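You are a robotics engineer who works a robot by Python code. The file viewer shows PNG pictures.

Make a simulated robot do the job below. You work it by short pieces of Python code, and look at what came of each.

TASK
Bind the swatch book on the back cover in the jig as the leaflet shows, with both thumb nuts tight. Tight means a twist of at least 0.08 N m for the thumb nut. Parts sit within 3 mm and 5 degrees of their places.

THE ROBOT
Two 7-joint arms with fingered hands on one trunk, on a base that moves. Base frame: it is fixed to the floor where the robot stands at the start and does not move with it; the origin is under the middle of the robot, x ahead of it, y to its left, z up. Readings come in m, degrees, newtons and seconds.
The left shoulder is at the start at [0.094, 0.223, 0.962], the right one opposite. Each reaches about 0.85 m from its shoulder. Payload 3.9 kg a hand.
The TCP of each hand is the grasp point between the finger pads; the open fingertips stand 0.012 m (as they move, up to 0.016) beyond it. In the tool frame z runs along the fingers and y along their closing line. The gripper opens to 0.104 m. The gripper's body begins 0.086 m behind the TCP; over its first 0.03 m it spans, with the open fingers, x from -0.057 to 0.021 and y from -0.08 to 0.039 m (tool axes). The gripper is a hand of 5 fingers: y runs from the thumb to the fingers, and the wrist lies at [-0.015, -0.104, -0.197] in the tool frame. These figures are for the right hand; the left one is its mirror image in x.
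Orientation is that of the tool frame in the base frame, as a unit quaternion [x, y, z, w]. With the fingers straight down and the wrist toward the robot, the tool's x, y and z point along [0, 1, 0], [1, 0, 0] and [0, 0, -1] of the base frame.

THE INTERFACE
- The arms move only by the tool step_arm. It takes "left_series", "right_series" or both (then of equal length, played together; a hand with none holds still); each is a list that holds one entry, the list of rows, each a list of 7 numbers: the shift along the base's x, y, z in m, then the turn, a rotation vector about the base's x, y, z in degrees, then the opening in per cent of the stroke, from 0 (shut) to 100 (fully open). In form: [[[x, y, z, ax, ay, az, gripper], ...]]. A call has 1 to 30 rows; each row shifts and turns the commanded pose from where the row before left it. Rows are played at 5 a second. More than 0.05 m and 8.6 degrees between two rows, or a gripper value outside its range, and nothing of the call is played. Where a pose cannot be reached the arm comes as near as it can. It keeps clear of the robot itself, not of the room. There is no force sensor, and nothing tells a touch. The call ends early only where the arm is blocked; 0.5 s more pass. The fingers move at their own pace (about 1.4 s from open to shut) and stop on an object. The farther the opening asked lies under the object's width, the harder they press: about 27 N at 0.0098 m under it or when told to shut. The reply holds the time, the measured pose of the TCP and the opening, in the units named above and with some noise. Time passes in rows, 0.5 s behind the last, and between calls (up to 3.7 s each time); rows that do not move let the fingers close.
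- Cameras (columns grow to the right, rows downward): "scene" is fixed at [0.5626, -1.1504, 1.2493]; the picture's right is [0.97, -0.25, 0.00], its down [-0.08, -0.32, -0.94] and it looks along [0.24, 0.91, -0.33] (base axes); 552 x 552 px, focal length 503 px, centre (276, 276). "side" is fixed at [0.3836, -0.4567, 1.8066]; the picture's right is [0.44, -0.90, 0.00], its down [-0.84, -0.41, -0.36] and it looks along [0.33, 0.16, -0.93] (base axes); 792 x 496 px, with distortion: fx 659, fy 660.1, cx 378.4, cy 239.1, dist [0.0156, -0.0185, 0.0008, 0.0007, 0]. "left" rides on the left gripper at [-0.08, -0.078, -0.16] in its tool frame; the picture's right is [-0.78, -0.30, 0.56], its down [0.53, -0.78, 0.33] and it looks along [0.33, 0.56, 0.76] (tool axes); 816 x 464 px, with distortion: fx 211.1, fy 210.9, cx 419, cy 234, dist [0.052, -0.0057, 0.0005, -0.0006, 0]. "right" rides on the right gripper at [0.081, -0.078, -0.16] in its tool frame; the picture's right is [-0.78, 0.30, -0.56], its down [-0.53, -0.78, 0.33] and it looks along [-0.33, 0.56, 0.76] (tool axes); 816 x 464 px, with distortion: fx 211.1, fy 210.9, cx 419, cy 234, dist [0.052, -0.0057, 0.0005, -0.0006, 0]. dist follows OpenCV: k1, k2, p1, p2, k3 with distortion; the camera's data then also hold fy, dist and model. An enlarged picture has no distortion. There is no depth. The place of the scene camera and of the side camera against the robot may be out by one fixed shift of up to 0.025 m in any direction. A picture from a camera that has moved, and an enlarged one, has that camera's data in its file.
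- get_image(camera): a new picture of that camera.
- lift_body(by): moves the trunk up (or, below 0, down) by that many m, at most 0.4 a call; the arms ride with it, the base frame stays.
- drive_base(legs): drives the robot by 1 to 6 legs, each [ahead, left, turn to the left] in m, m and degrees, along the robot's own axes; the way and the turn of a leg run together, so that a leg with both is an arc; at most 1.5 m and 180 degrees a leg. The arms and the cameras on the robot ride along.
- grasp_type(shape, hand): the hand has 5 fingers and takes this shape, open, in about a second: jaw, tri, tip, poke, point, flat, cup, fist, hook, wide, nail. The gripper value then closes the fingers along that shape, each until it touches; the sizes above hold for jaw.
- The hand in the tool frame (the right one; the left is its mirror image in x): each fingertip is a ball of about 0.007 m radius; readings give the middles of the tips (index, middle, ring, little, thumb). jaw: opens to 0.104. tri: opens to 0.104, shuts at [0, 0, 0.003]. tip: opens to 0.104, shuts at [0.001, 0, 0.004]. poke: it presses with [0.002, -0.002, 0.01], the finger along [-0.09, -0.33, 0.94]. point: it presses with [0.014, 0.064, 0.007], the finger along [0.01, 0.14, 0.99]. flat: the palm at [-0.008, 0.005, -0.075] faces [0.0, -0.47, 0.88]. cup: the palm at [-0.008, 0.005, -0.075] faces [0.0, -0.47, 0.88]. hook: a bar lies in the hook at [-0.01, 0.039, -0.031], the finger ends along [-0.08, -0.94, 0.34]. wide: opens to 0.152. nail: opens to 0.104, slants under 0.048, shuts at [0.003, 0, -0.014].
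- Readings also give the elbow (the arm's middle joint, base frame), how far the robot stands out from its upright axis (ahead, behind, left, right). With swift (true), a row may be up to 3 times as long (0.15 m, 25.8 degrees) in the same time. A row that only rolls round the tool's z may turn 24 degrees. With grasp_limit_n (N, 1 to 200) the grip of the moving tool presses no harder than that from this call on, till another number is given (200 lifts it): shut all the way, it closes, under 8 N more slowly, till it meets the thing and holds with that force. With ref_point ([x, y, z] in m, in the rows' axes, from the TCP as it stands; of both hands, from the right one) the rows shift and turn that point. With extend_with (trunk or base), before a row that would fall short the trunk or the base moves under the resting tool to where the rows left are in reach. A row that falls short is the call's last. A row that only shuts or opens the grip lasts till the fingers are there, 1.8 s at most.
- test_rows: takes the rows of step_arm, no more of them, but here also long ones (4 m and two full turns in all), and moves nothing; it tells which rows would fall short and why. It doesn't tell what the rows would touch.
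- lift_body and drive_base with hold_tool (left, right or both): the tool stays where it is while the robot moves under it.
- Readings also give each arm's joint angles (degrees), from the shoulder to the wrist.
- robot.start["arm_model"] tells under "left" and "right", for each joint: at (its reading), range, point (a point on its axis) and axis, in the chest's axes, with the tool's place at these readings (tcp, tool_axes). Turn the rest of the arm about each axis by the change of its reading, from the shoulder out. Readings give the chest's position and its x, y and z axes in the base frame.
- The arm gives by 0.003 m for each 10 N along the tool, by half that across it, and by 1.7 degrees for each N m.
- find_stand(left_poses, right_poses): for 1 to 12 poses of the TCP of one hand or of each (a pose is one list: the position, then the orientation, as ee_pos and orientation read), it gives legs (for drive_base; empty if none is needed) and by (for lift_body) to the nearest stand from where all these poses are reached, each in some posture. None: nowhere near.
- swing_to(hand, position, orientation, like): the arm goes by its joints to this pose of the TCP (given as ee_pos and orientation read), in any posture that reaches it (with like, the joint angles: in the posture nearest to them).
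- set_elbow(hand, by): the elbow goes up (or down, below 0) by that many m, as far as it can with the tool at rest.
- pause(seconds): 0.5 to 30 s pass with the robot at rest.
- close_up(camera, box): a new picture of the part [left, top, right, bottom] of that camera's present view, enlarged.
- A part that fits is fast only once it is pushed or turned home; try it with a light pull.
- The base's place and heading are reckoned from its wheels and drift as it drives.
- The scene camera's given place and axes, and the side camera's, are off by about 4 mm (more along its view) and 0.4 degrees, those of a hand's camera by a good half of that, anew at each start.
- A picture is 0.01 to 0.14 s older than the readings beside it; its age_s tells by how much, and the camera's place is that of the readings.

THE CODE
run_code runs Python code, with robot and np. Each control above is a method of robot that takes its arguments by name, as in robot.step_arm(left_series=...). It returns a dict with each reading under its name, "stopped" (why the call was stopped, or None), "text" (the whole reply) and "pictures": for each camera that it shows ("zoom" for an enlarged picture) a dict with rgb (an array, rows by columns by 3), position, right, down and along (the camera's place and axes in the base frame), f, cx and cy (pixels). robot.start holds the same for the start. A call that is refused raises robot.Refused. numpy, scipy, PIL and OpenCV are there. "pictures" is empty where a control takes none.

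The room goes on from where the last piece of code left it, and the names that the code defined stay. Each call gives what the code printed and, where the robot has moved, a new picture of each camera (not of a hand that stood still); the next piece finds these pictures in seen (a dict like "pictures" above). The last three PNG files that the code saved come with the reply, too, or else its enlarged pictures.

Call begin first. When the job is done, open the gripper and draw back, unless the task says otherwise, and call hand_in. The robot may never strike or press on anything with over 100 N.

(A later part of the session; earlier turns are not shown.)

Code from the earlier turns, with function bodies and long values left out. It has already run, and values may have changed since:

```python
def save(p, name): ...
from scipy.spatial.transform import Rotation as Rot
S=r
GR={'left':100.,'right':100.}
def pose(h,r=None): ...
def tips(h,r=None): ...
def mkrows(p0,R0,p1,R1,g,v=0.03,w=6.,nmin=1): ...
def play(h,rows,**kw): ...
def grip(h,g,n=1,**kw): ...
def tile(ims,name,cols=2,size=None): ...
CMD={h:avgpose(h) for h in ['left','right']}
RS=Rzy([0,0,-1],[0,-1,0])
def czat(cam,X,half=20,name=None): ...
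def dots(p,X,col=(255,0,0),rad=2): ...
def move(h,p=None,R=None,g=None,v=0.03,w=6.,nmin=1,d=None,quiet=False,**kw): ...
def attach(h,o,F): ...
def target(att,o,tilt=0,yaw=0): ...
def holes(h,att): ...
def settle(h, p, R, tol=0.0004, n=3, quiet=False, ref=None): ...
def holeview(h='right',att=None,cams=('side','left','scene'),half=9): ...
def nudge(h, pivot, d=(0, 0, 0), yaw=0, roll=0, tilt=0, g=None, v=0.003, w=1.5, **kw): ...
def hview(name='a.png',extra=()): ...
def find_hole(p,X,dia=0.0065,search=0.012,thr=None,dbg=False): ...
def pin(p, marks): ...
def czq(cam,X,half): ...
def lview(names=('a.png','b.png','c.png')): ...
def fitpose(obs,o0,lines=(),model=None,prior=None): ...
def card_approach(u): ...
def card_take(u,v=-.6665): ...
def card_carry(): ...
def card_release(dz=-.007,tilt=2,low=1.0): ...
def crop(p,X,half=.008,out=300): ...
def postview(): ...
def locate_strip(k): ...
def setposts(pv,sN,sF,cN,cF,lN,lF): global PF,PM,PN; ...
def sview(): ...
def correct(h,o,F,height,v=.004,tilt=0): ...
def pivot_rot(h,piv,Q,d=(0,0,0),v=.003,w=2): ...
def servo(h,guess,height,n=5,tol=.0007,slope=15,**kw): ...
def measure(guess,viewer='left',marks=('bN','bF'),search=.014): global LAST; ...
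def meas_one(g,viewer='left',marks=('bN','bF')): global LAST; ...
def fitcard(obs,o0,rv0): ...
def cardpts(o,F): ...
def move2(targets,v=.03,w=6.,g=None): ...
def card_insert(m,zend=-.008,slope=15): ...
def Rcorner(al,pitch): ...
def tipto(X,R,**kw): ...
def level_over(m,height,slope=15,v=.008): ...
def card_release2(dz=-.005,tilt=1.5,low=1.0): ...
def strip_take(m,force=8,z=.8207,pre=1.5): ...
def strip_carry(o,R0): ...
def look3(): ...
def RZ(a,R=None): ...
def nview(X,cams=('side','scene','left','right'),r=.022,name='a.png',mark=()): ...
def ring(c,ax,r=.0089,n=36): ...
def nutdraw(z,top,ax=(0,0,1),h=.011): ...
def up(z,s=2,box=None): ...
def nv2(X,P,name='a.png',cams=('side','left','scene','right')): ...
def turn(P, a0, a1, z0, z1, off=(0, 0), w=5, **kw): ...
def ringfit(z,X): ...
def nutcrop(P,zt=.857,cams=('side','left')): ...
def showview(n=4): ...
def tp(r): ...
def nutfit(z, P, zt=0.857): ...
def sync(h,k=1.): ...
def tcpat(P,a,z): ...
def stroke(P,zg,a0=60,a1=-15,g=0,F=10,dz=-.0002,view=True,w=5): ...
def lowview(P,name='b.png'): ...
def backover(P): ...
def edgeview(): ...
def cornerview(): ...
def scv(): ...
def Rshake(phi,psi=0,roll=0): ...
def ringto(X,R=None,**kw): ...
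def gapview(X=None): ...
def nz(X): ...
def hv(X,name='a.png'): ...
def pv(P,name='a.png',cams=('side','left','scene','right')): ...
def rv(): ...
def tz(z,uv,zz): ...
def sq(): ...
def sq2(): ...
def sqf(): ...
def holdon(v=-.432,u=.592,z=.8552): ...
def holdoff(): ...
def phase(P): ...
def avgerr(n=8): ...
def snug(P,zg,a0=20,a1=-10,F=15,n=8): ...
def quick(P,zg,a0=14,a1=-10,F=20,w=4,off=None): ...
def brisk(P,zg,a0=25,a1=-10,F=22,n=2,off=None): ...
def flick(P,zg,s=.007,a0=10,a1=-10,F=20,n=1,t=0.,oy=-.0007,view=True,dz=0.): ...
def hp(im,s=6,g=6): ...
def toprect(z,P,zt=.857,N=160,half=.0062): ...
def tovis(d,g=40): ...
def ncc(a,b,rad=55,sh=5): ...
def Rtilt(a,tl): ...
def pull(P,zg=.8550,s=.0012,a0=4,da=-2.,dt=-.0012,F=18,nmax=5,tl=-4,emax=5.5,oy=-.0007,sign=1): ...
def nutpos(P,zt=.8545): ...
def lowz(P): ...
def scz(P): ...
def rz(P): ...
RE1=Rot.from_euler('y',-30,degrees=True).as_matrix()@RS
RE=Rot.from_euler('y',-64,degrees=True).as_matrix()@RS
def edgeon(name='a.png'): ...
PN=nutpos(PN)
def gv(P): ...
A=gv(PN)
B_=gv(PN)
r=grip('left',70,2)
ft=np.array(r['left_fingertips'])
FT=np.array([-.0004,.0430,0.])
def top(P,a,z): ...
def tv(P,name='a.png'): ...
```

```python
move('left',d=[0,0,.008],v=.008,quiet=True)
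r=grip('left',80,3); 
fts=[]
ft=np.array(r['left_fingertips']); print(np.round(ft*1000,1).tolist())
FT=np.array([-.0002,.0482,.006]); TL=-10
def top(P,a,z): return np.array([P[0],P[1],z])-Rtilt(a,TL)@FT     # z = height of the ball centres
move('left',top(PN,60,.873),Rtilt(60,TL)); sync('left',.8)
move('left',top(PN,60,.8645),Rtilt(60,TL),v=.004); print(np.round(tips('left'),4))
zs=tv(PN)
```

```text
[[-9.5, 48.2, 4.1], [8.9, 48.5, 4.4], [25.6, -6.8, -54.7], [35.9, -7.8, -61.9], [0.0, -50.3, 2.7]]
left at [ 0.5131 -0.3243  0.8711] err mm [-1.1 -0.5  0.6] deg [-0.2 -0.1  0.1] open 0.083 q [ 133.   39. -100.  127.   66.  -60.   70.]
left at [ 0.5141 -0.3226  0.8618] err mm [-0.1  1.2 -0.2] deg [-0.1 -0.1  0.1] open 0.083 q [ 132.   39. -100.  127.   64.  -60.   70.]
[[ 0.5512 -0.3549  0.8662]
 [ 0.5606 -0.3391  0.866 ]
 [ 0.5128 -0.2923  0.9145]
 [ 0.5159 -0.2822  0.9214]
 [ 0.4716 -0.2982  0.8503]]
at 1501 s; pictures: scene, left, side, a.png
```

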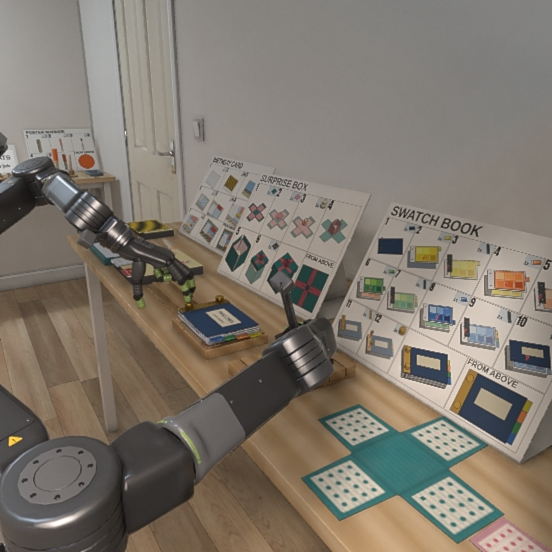

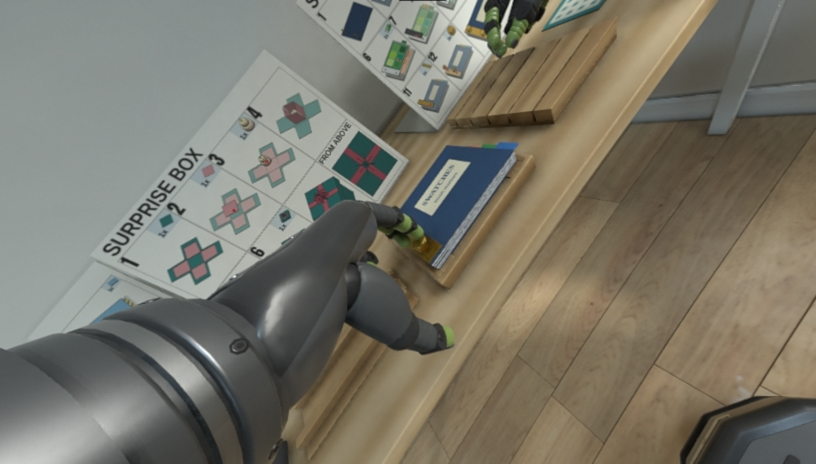

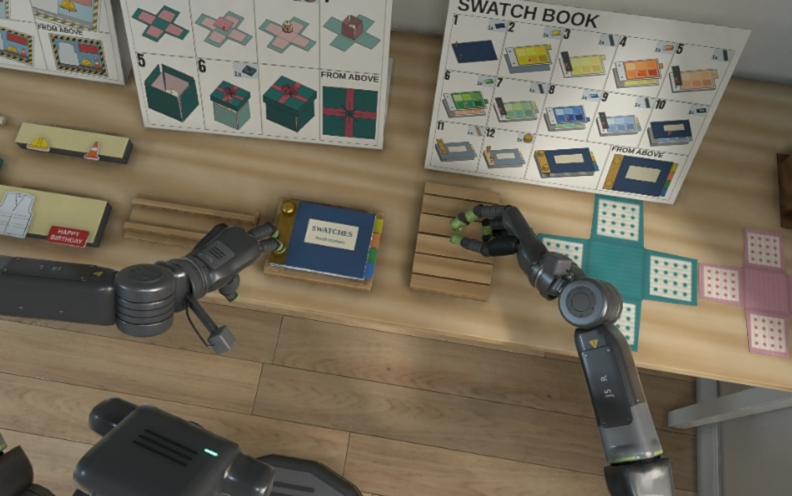

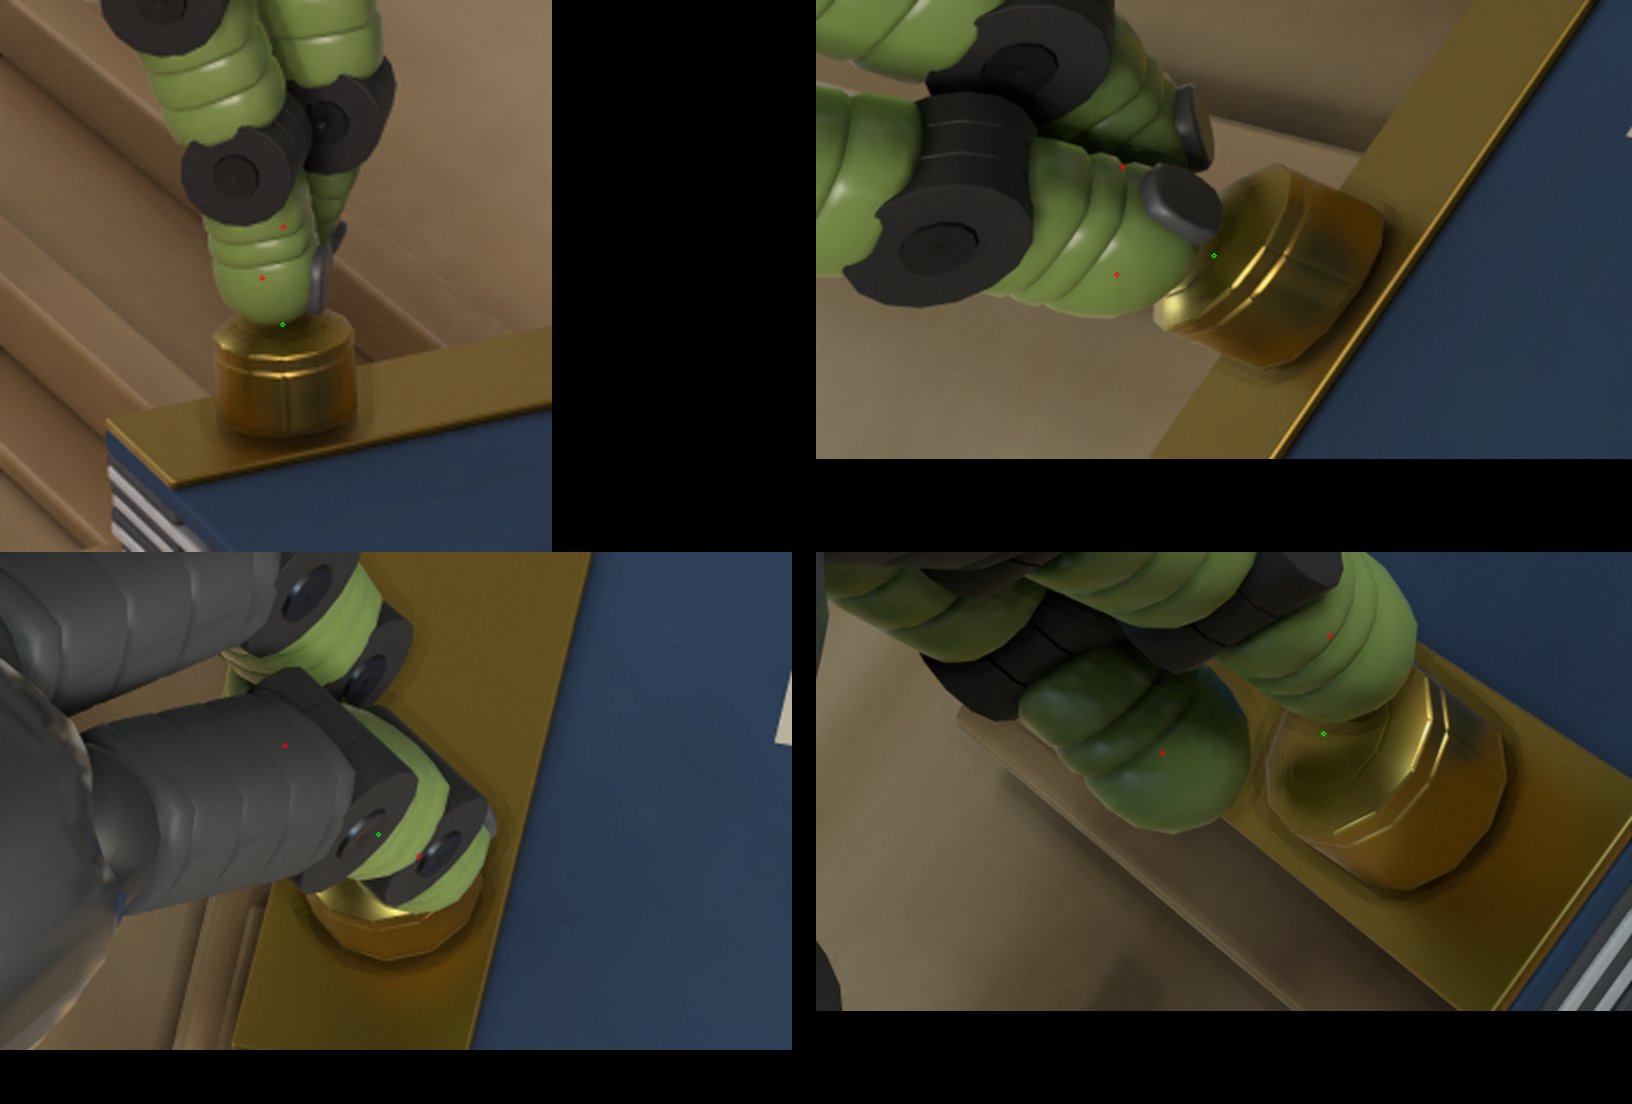

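```python
def ph3(P,zt=.8552):
    cs=nutcrop(P,zt,cams=('scene','right','left')); return cs,[nutfit(c,P,zt)[1] for c in cs]
PT0=PN+[0,-.0006,0]
move('left',top(PT0,60,.8615),Rtilt(60,TL),v=.003); print(tp(S))
c0,p0_=ph3(PN); print(p0_)
move('left',top(PT0,60,.8570),Rtilt(60,TL),v=.002); print(tp(S))
c1,p1_=ph3(PN); print(p1_)
zs=tv(PN); tile(c0+c1,'b.png',cols=3)
```

```text
left at [ 0.5157 -0.3241  0.8585] err mm [ 1.4  0.3 -0.5] deg [ 0.  -0.3  0.2] open 0.0832 q [ 132.   39. -102.  127.   63.  -60.   71.]
(0.0832, [[-9.5, 48.2, 4.1], [8.3, 49.8, 4.4], [0.0, -50.3, 2.7]])
[np.float64(6.0), np.float64(18.0), np.float64(24.0)]
left at [ 0.5164 -0.3237  0.8574] err mm [2.2 0.7 2.9] deg [-0.4 -0.8  0.4] open 0.0811 q [ 131.   39. -102.  128.   62.  -60.   72.]
(0.0811, [[-9.5, 48.2, 4.1], [8.7, 48.3, 4.6], [0.0, -50.3, 2.7]])
[np.float64(6.0), np.float64(18.0), np.float64(25.0)]
at 1503 s; pictures: scene, left, side, a.png, b.png
```

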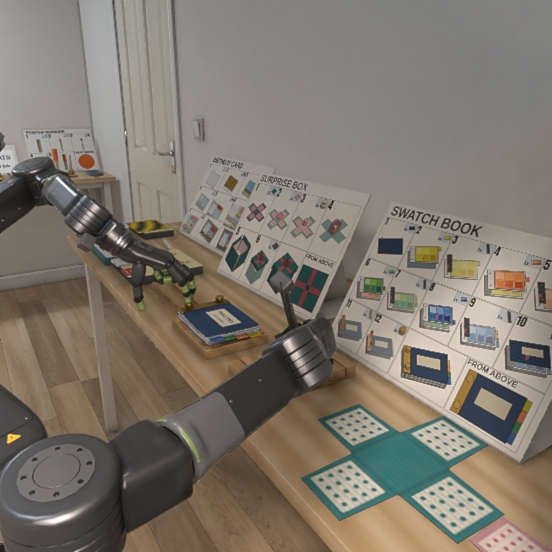

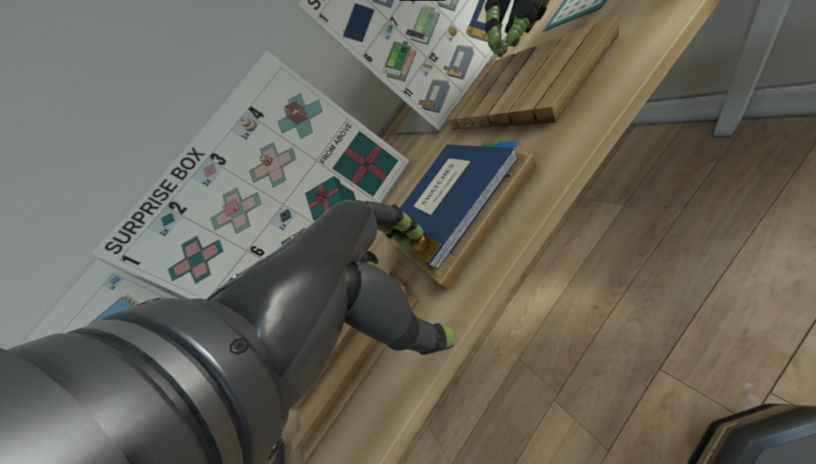

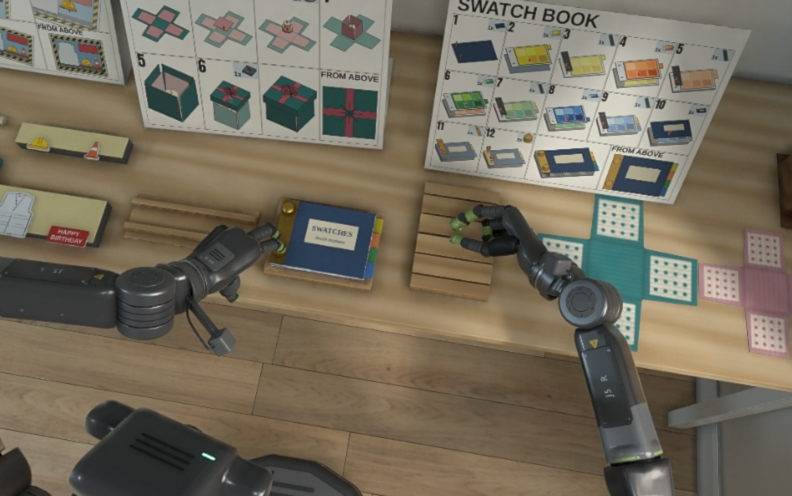

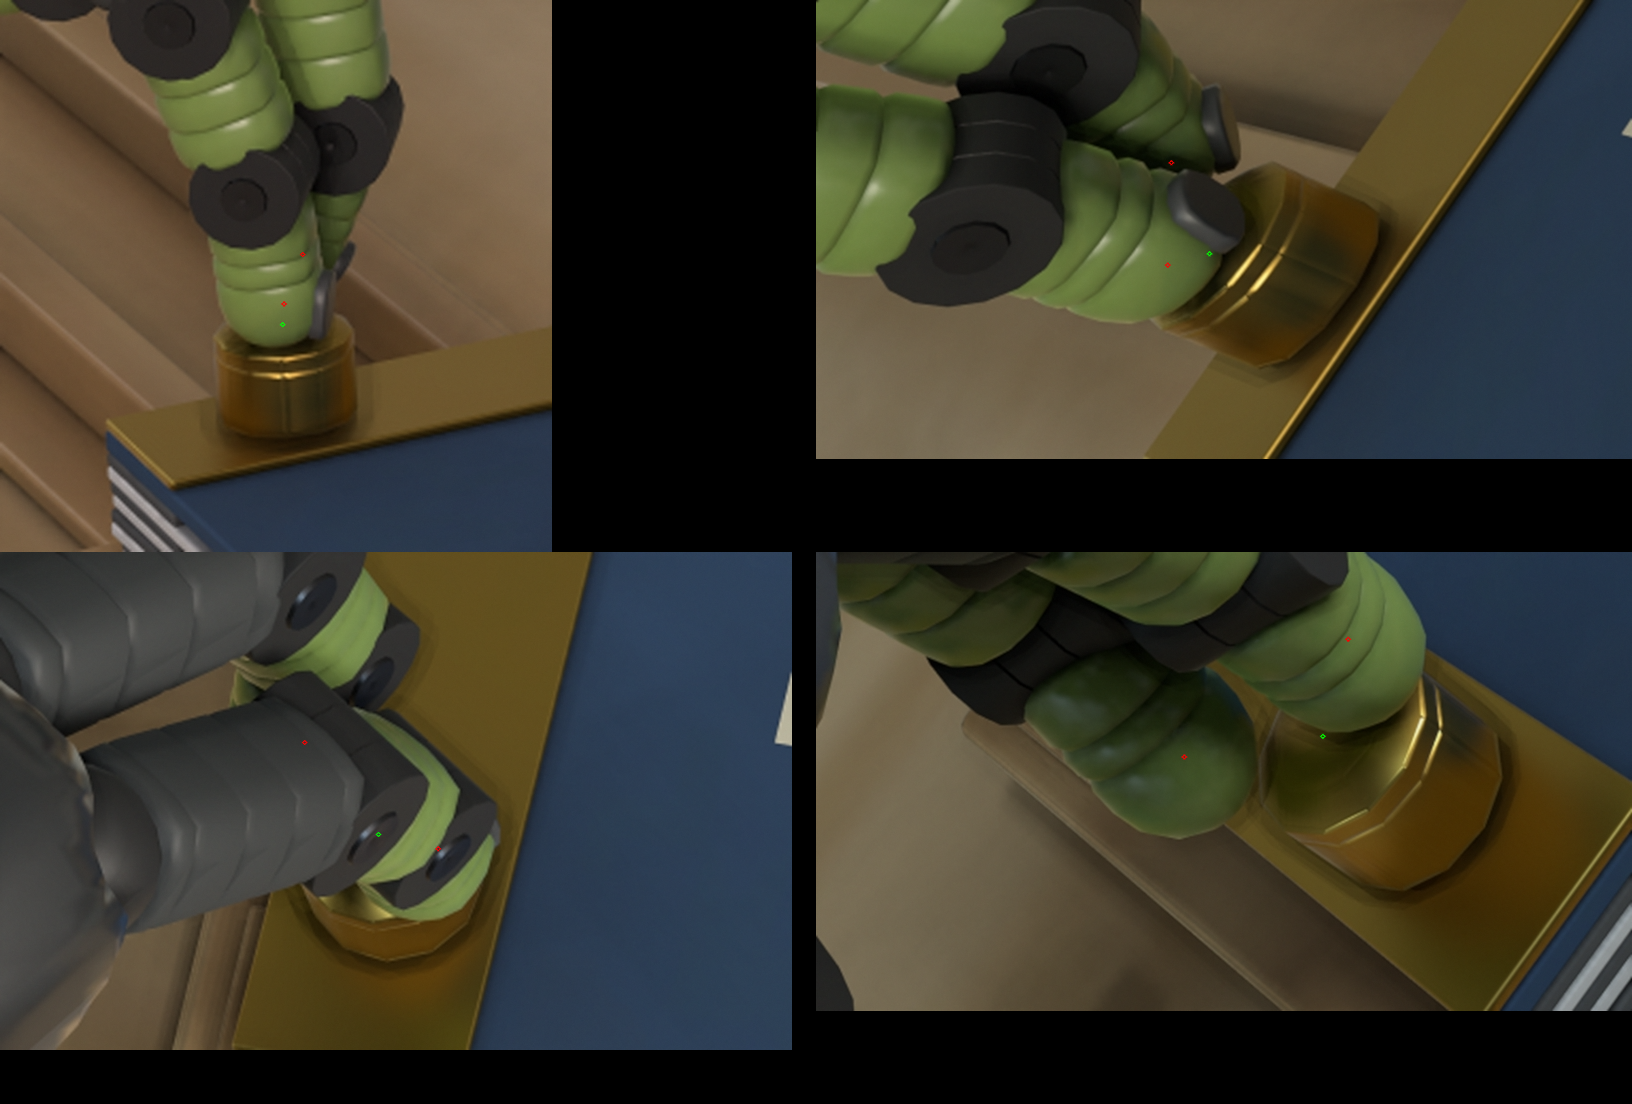

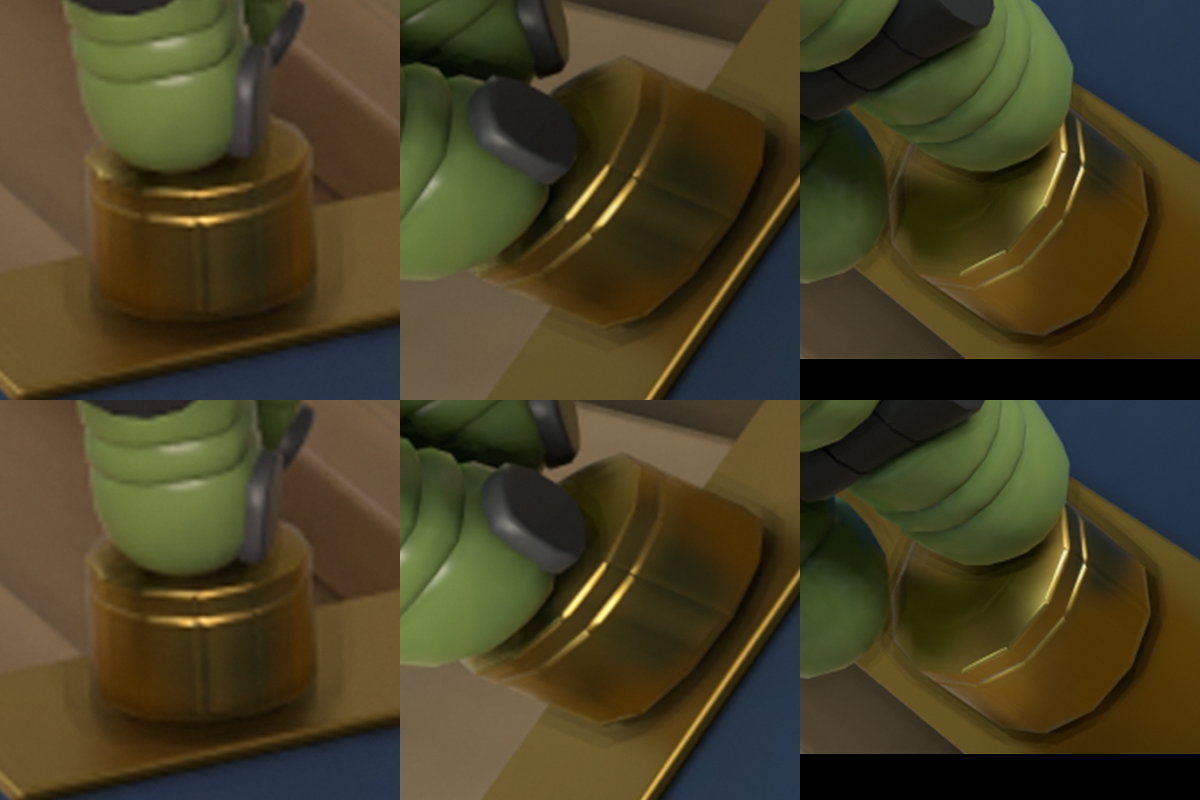

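```python
def lph(P,zt=.8552):
    c=nutcrop(P,zt,cams=('left',))[0]; return c,nutfit(c,P,zt)[1]
def twist(P,a0=60,da=-8,n=3,zp=.8550,bias=(-.0008,-.0008),w=4,pre=True,show=True):
    Q=lambda a: P+RZ(a)@np.array([bias[0],bias[1],0])
    if pre:
        move('left',top(Q(a0),a0,.868),Rtilt(a0,TL),v=.006,w=7,quiet=True); sync('left',.8)
        move('left',top(Q(a0),a0,.864),Rtilt(a0,TL),v=.004,quiet=True); sync('left',.6)
    cs=[]
    def log(tag):
        pm,Rm=pose('left'); p0,R0=CMD['left']; c,p_=lph(P); cs.append(c)
        f=np.array(S['left_fingertips'])*1000
        print(tag,'phase',p_,'err',np.round(R0.T@(pm-p0)*1000,1),np.round(np.degrees(Rot.from_matrix(Rm@R0.T).as_rotvec()),2),'idx',np.round(f[0],1),'mid',np.round(f[1],1),'dy',round(f[0,1]-f[1,1],1))
        return f
    def go(a,z,v=.003):
        p0,R0=CMD['left']; p,R=top(Q(a),a,z),Rtilt(a,TL); r=play('left',mkrows(p0,R0,p,R,GR['left'],v=v,w=w)); CMD['left']=(p,R)
        if r.get('stopped'): raise RuntimeError('stopped')
    go(a0,zp); log('press')
    a=a0
    for i in range(n):
        a+=da; go(a,zp,v=.02); f=log('a=%g'%a)
        if abs(f[0,0]+9)>4 or abs(f[1,0]-8.7)>4: print('finger slid'); break
    if show: tv(P)
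    go(a,.868,v=.004); log('off')
    return cs
cs=twist(PN,60,-8,3)
tile(cs,'b.png',cols=len(cs))
```

```text
press phase 24.0 err [ 0.6  1.5 -4.8] [-0.44 -1.09  0.53] idx [-9.5 48.2  4.1] mid [10.4 50.   2.5] dy -1.8
a=52 phase 19.0 err [ 1.5  2.7 -4.1] [-0.64 -1.2   0.64] idx [-8.8 48.4  3.3] mid [ 9.2 49.2  3.8] dy -0.8
a=44 phase 25.0 err [ 1.6  3.3 -4.7] [-0.88 -1.32  0.56] idx [-9.3 48.6  3.6] mid [ 8.9 47.3  2.7] dy 1.3
a=36 phase 25.0 err [ 3.2  2.4 -5.6] [-1.02 -1.06  0.67] idx [-7.1 48.8  3.6] mid [ 9.1 49.4  4. ] dy -0.6
off phase 23.0 err [ 1.2 -0.1  0.7] [-0.34 -0.07  0.07] idx [-9.2 49.   4.4] mid [ 9.3 48.   3.3] dy 1.0
at 1510 s; pictures: scene, left, side, a.png, b.png
```

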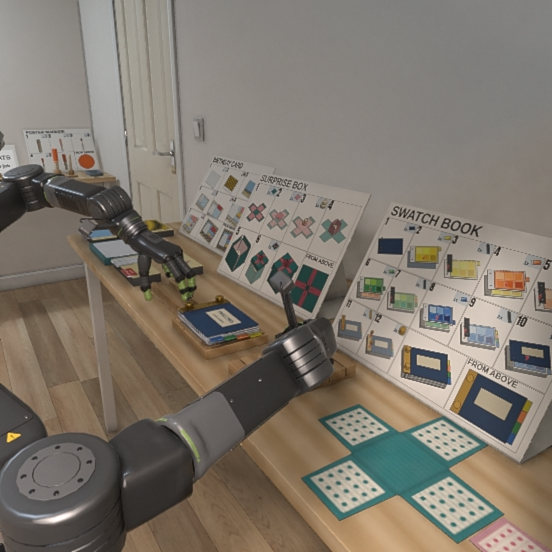

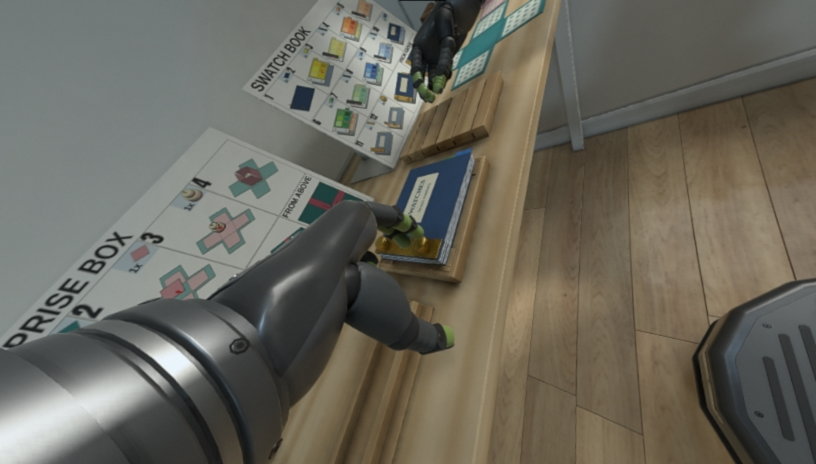

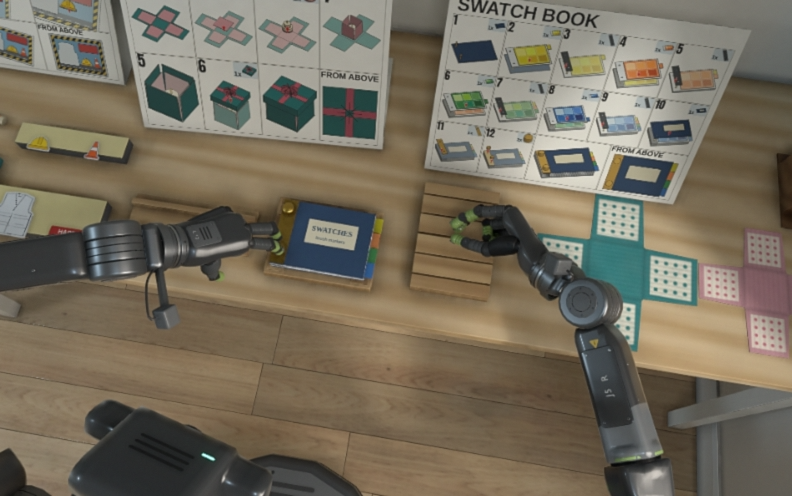

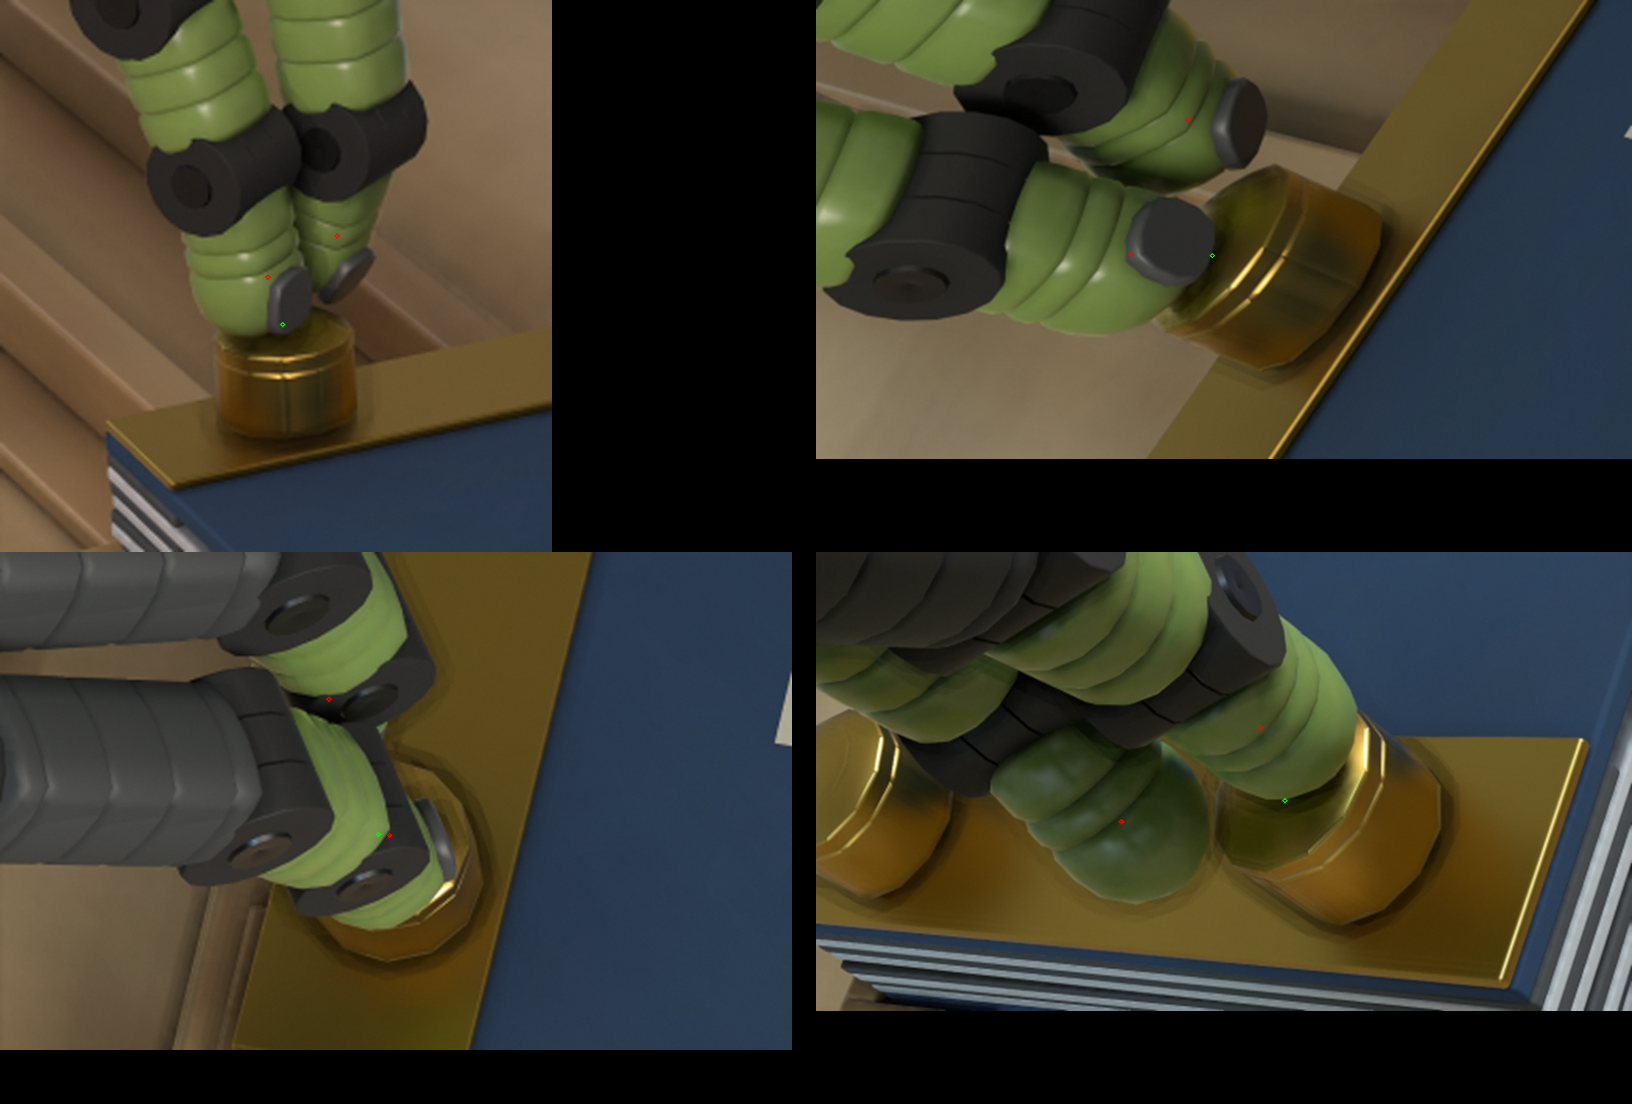

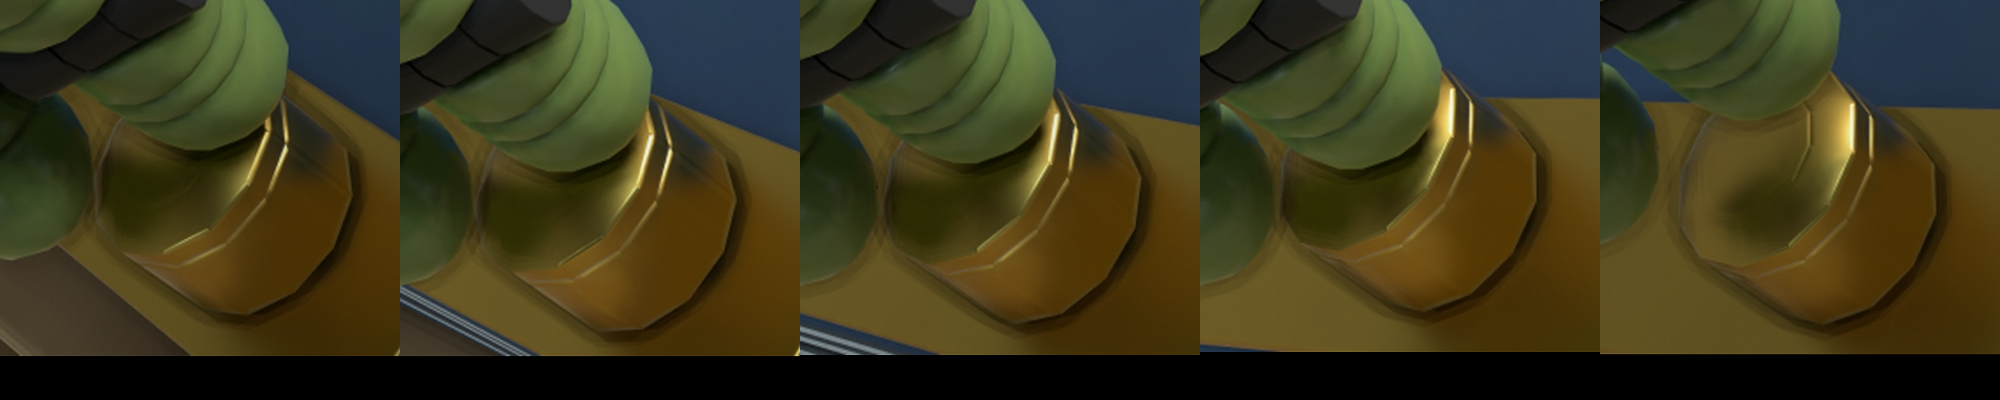

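```python
IT=np.array([-.0092,.0484,.0041])
def idxat(X,a): return np.array(X)-Rtilt(a,TL)@IT
def rim(P,a=30,r=.0070,zp=.8545,step=.0015,n=5,y0=-.0015,emax=5.5,show=True,ph0=None):
    ex,ey=RZ(a)[:,0],RZ(a)[:,1]; R=Rtilt(a,TL)
    X=lambda y,z: np.array([P[0],P[1],z])+r*ex+y*ey
    move('left',idxat(X(y0,.870),a),R,v=.008,w=7,quiet=True); sync('left',.8)
    move('left',idxat(X(y0,.866),a),R,v=.004,quiet=True); sync('left',.6)
    cs=[]; L=[]
    def log(tag):
        pm,Rm=pose('left'); p0,R0=CMD['left']; c,p_=lph(P); cs.append(c)
        t=tips('left')[0]; rel=RZ(a).T@(t-P)*1000; e=RZ(a).T@(pm-p0)*1000; ro=RZ(a).T@np.degrees(Rot.from_matrix(Rm@R0.T).as_rotvec())
        print(tag,'phase',p_,'err',np.round(e,1),np.round(ro,2),'tip rel',np.round(rel[:2],1),round(t[2],4),'idx',np.round(np.array(S['left_fingertips'][0])*1000,1))
        L.append((p_,e,rel)); return e,rel
    def go(y,z,v=.003):
        p0,R0=CMD['left']; p=idxat(X(y,z),a); r_=play('left',mkrows(p0,R0,p,R,GR['left'],v=v)); CMD['left']=(p,R)
        if r_.get('stopped'): raise RuntimeError('stopped')
    go(y0,.866); log('hover')
    go(y0,zp); e,rel=log('press')
    y=y0
    for i in range(n):
        y+=step; go(y,zp); e,rel=log('y=%.1f'%(y*1000))
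        if abs(e[1])>emax or np.hypot(*rel[:2])>10 or abs(rel[1])>4.5: break
    if show: tv(P)
    yb=y+.7*e[1]/1000
    go(yb,.860,v=.004); go(yb,.870,v=.005); log('off')
    return cs
cs=rim(PN,n=4)
tile(cs,'b.png',cols=4)
```

```text
hover phase 23.0 err [-0.4 -0.2 -0.8] [-0.02  0.   -0.21] tip rel [ 6.8 -1. ] 0.8666 idx [-9.2 49.   4.4]
press phase 25.0 err [-0.9 -1.1 -6.6] [-1.15  0.02 -0.15] tip rel [ 6.2 -2. ] 0.8619 idx [-9.2 49.   4.4]
y=0.0 phase 24.0 err [-0.9 -0.  -7.5] [-1.51 -0.01 -0.15] tip rel [5.8 0.4] 0.8639 idx [-9.7 49.   3.6]
y=1.5 phase 24.0 err [-0.4 -2.1 -7.1] [-1.62 -0.06 -0.15] tip rel [ 6.9 -1.8] 0.8622 idx [-9.  47.2  4.6]
y=3.0 phase 24.0 err [ 1.9 -0.2 -3.2] [-0.96 -0.18 -0.5 ] tip rel [11.9  5. ] 0.8598 idx [-6.6 50.9  3.3]
off phase 22.0 err [-0.5 -1.3 -0.1] [-0.13 -0.05 -0.36] tip rel [6.2 0.8] 0.8703 idx [-9.8 47.6  3.8]
at 1518 s; pictures: scene, left, side, a.png, b.png
```

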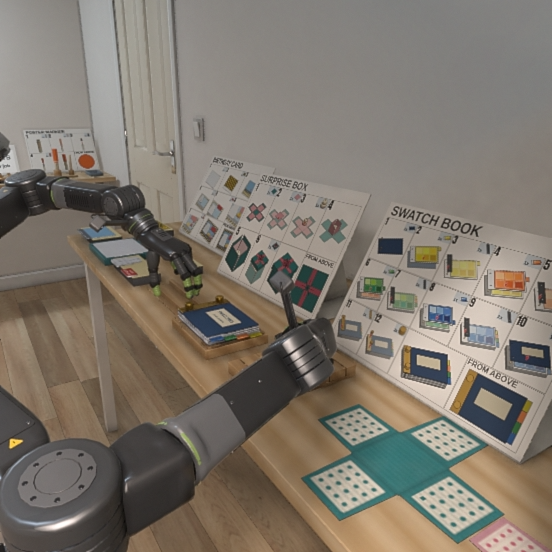

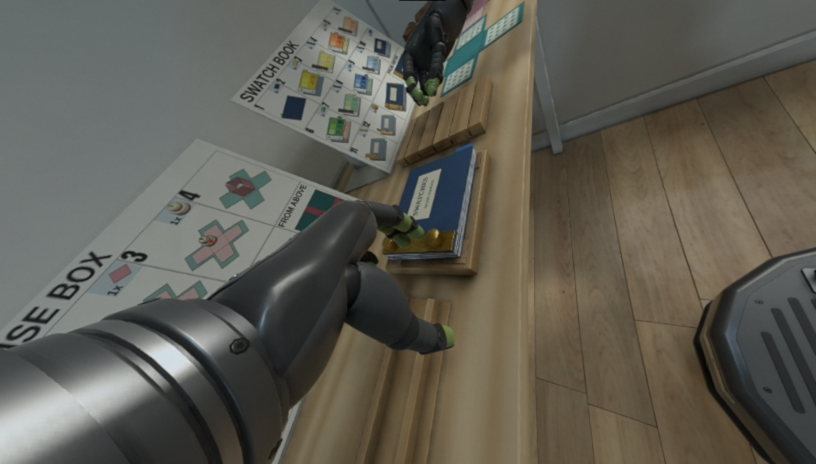

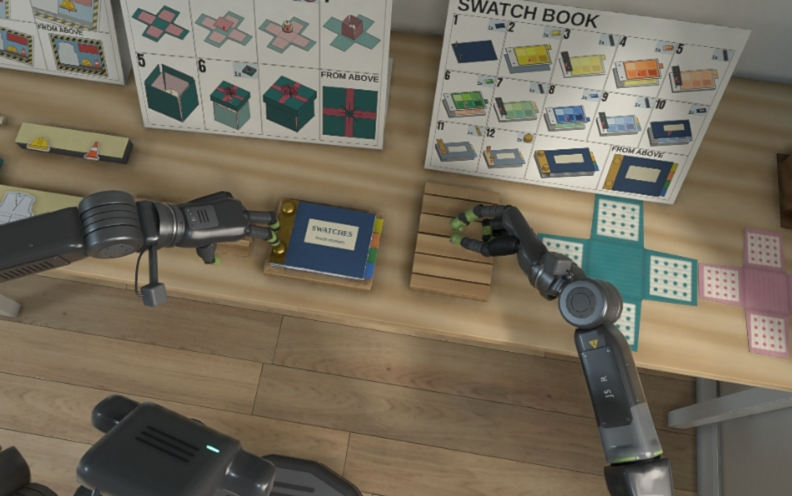

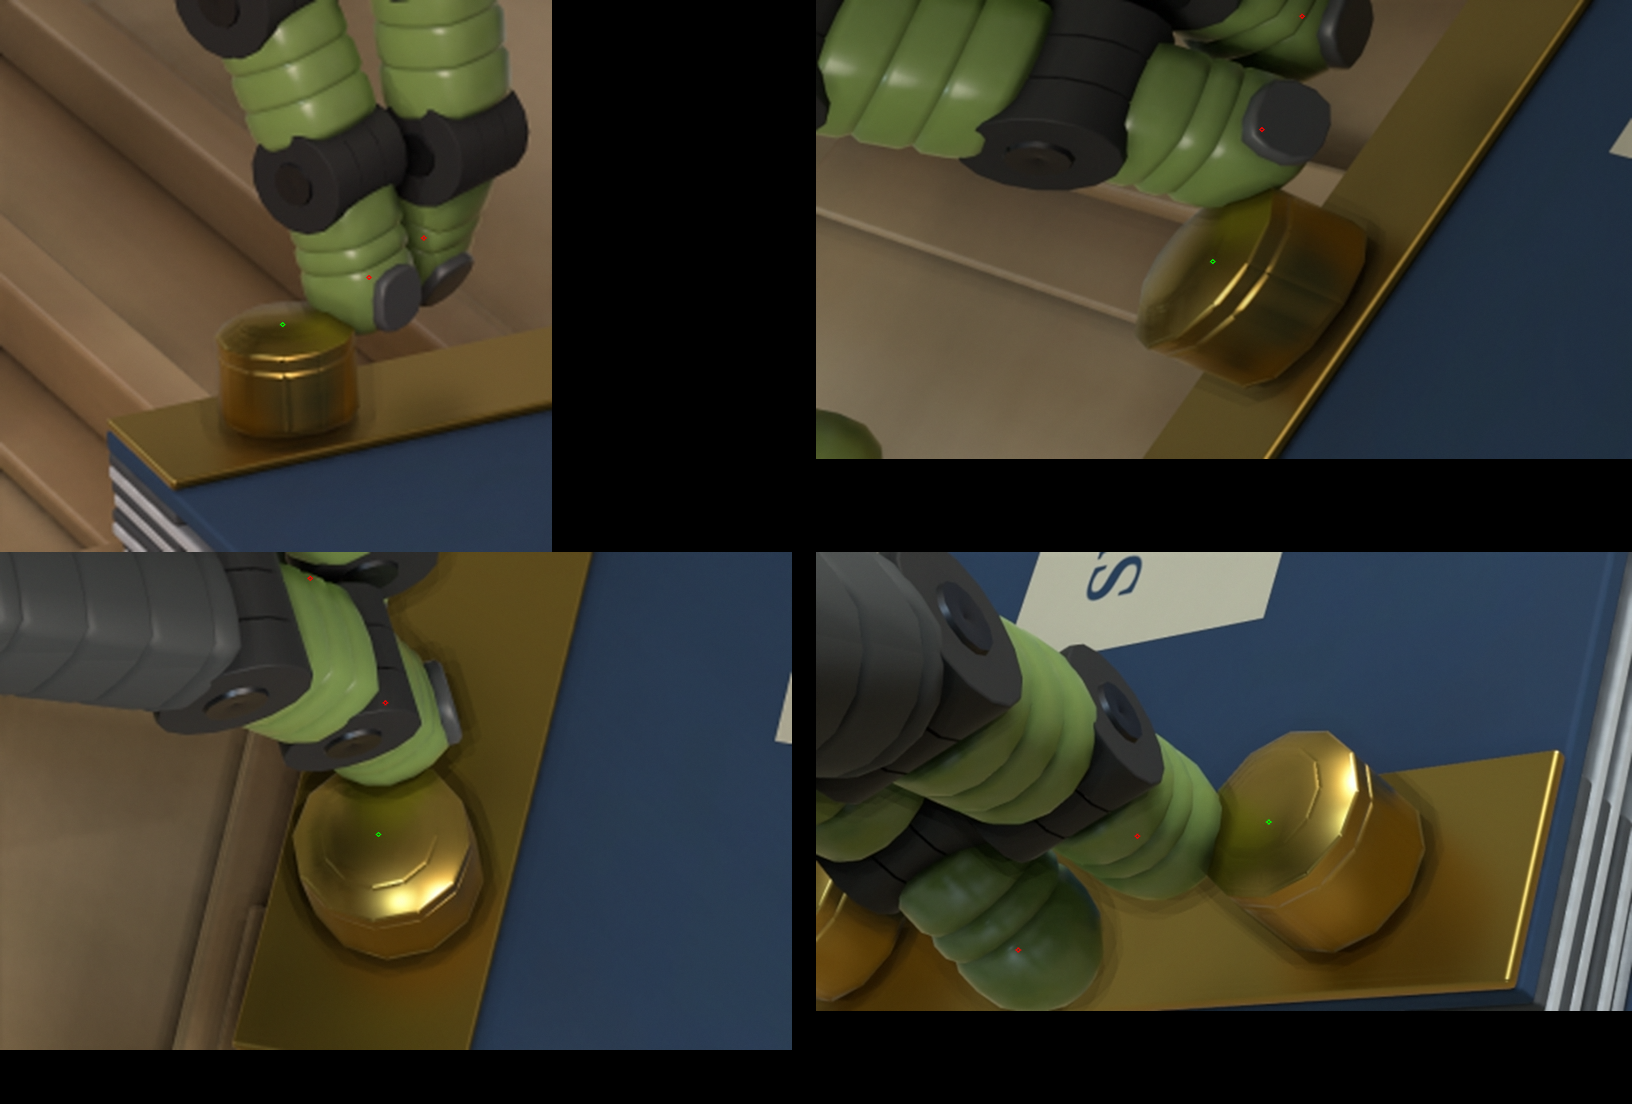

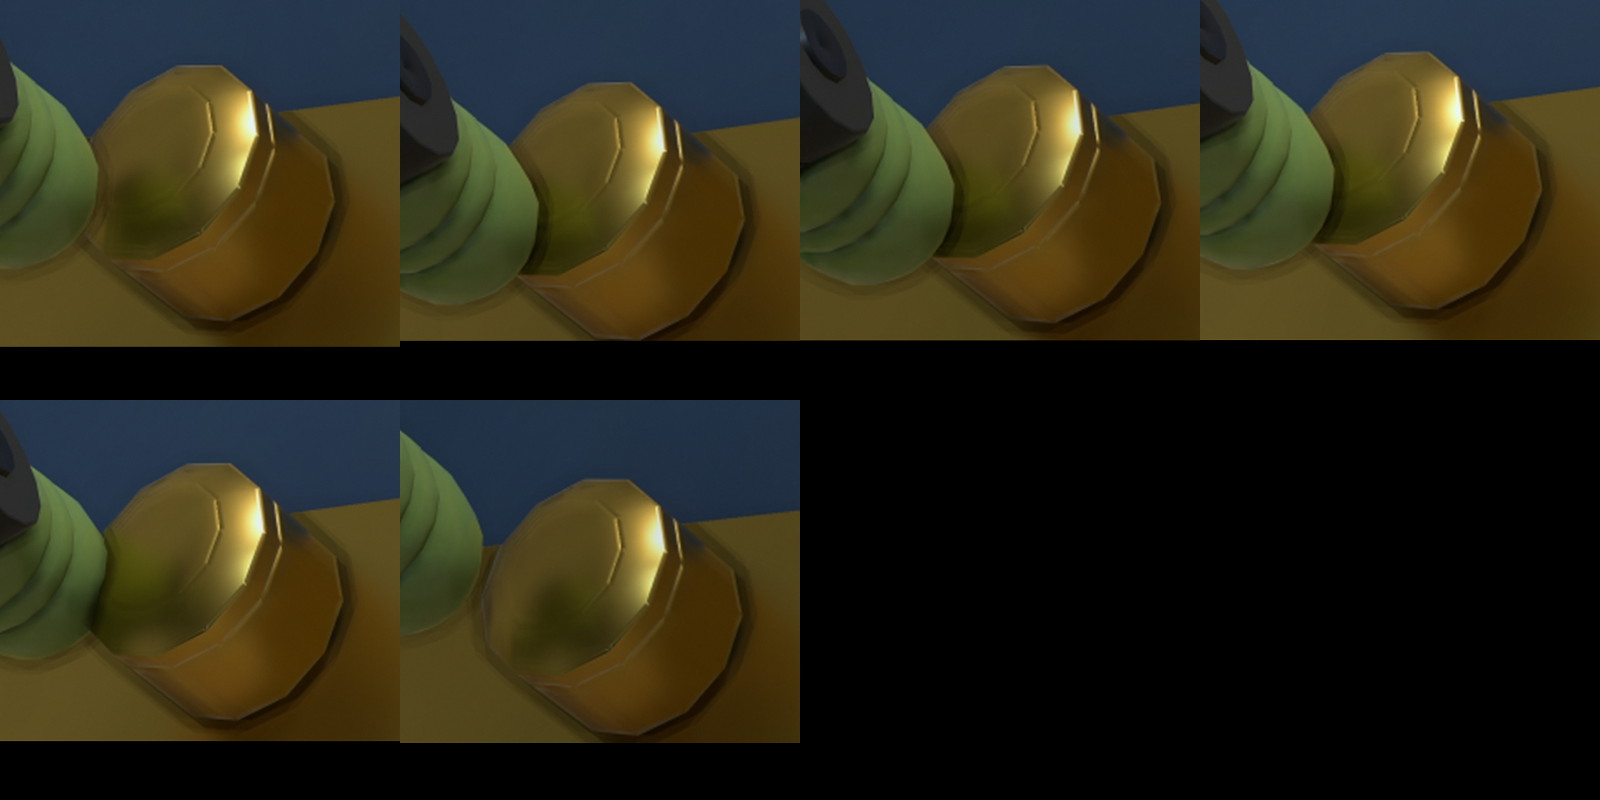

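```python
move('left',d=[0,0,.012],v=.01,quiet=True)
holdon(v=-.440,z=.8548)
def lsph(P):
    cs=nutcrop(P,.8552,cams=('side','left')); f=[nutfit(c,P,.8552) for c in cs]; return cs,(f[0][1],f[1][1]),f[0][2]
def edge(P,a=30,N=28.,beta=27.,step=.001,n=6,y0=-.001,emax=3.0,show=True,zr=.8547):
    ex,ey=RZ(a)[:,0],RZ(a)[:,1]; R=Rtilt(a,TL); b=np.radians(beta)
    rc,zc=.0088+.007*np.sin(b),zr+.007*np.cos(b)
    rp,zp=rc-N*np.sin(b)*.00038,zc-N*np.cos(b)*.00036
    X=lambda r,y,z: np.array([P[0],P[1],z])+r*ex+y*ey
    move('left',idxat(X(rc+.002,y0,zc+.010),a),R,v=.008,w=7,quiet=True); sync('left',.8)
    move('left',idxat(X(rc+.0012,y0,zc+.003),a),R,v=.004,quiet=True); sync('left',.6)
    cs=[]
    def log(tag):
        pm,Rm=pose('left'); p0,R0=CMD['left']; c,p_,sh=lsph(P); cs.append(c)
        t=tips('left')[0]; rel=RZ(a).T@(t-P)*1000; e=RZ(a).T@(pm-p0)*1000; ro=RZ(a).T@np.degrees(Rot.from_matrix(Rm@R0.T).as_rotvec())
        print(tag,'phase',[int(x) for x in p_],sh,'err',np.round(e,1),np.round(ro,2),'tip rel',np.round(rel[:2],1),round(t[2],4),'idx',np.round(np.array(S['left_fingertips'][0])*1000,1))
        return e,rel,t[2]
    def go(r,y,z,v=.003):
        p0,R0=CMD['left']; p=idxat(X(r,y,z),a); r_=play('left',mkrows(p0,R0,p,R,GR['left'],v=v)); CMD['left']=(p,R)
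        if r_.get('stopped'): raise RuntimeError('stopped')
    go(rc+.0012,y0,zc+.003); log('hover')
    go(rp,y0,zp); e,rel,tz_=log('press')
    y=y0
    if 9<rel[0]<14.5:
        for i in range(n):
            y+=step; go(rp,y,zp); e,rel,tz_=log('y=%.1f'%(y*1000))
            if -e[1]>emax or np.hypot(*rel[:2])>14.5 or abs(rel[1])>4.5: break
    if show: tv(P)
    yb=y+.8*e[1]/1000
    go(rc+.002,yb,zc+.002,v=.004); go(rc+.002,yb,zc+.012,v=.006); log('off')
    return cs
cs=edge(PN,n=5)
tile([c[0] for c in cs],'b.png',cols=4)
```

```text
right at [ 0.594  -0.4399  0.8626] err mm [ 2.   0.1 -0.4] deg [-0.2  0.4 -0.1] open 0.005 q [ 102.   55.  -78.  114. -108.   46.  -99.]
right at [ 0.5928 -0.4407  0.8588] err mm [ 0.8 -0.7  4. ] deg [0.  0.3 0. ] open 0.0051 q [ 101.   55.  -78.  114. -109.   45.  -99.]
[[0.6028, -0.4314, 0.8624], [0.6019, -0.4442, 0.8496], [0.5827, -0.4387, 0.8564]]
hover phase [24, 25] [-2, 3] err [-1.3 -0.2  0.2] [-0.13 -0.05 -0.36] tip rel [12.4 -1.7] 0.8639 idx [-9.  47.8  4. ]
press phase [23, 24] [0, 4] err [ 1.6  0.7 -2.4] [-0.64 -0.07 -0.87] tip rel [11.3  2. ] 0.855 idx [-7.4 50.6  4.4]
y=0.0 phase [23, 19] [1, 4] err [ 2.5  0.8 -1.3] [-0.54 -0.05 -1.13] tip rel [11.7  0.1] 0.8536 idx [-8.1 47.6  4.1]
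y=1.0 phase [23, 26] [1, 4] err [ 2.5  0.2 -1.1] [-0.63  0.16 -1.15] tip rel [11.7  0.5] 0.8534 idx [-8.1 47.6  4.1]
y=2.0 phase [24, 25] [1, 4] err [ 2.8  0.4 -0.6] [-0.48  0.1  -1.14] tip rel [12.1  1.9] 0.8532 idx [-8.  47.8  3.7]
y=3.0 phase [25, 24] [1, 4] err [ 2.4 -0.5 -0.6] [-0.32  0.06 -0.99] tip rel [10.8  1.8] 0.8516 idx [-8.8 47.4  5.2]
y=4.0 phase [24, 25] [1, 4] err [ 2.5 -1.4 -0.7] [-0.17 -0.   -0.98] tip rel [11.3  1.3] 0.8531 idx [-8.4 47.1  3.6]
off phase [25, 26] [0, 4] err [-0.6 -0.6 -0.7] [-0.08 -0.16 -0.35] tip rel [13.4  2.5] 0.8752 idx [-9.4 48.8  2.7]
at 1532 s; pictures: scene, right, left, side, a.png, b.png
```

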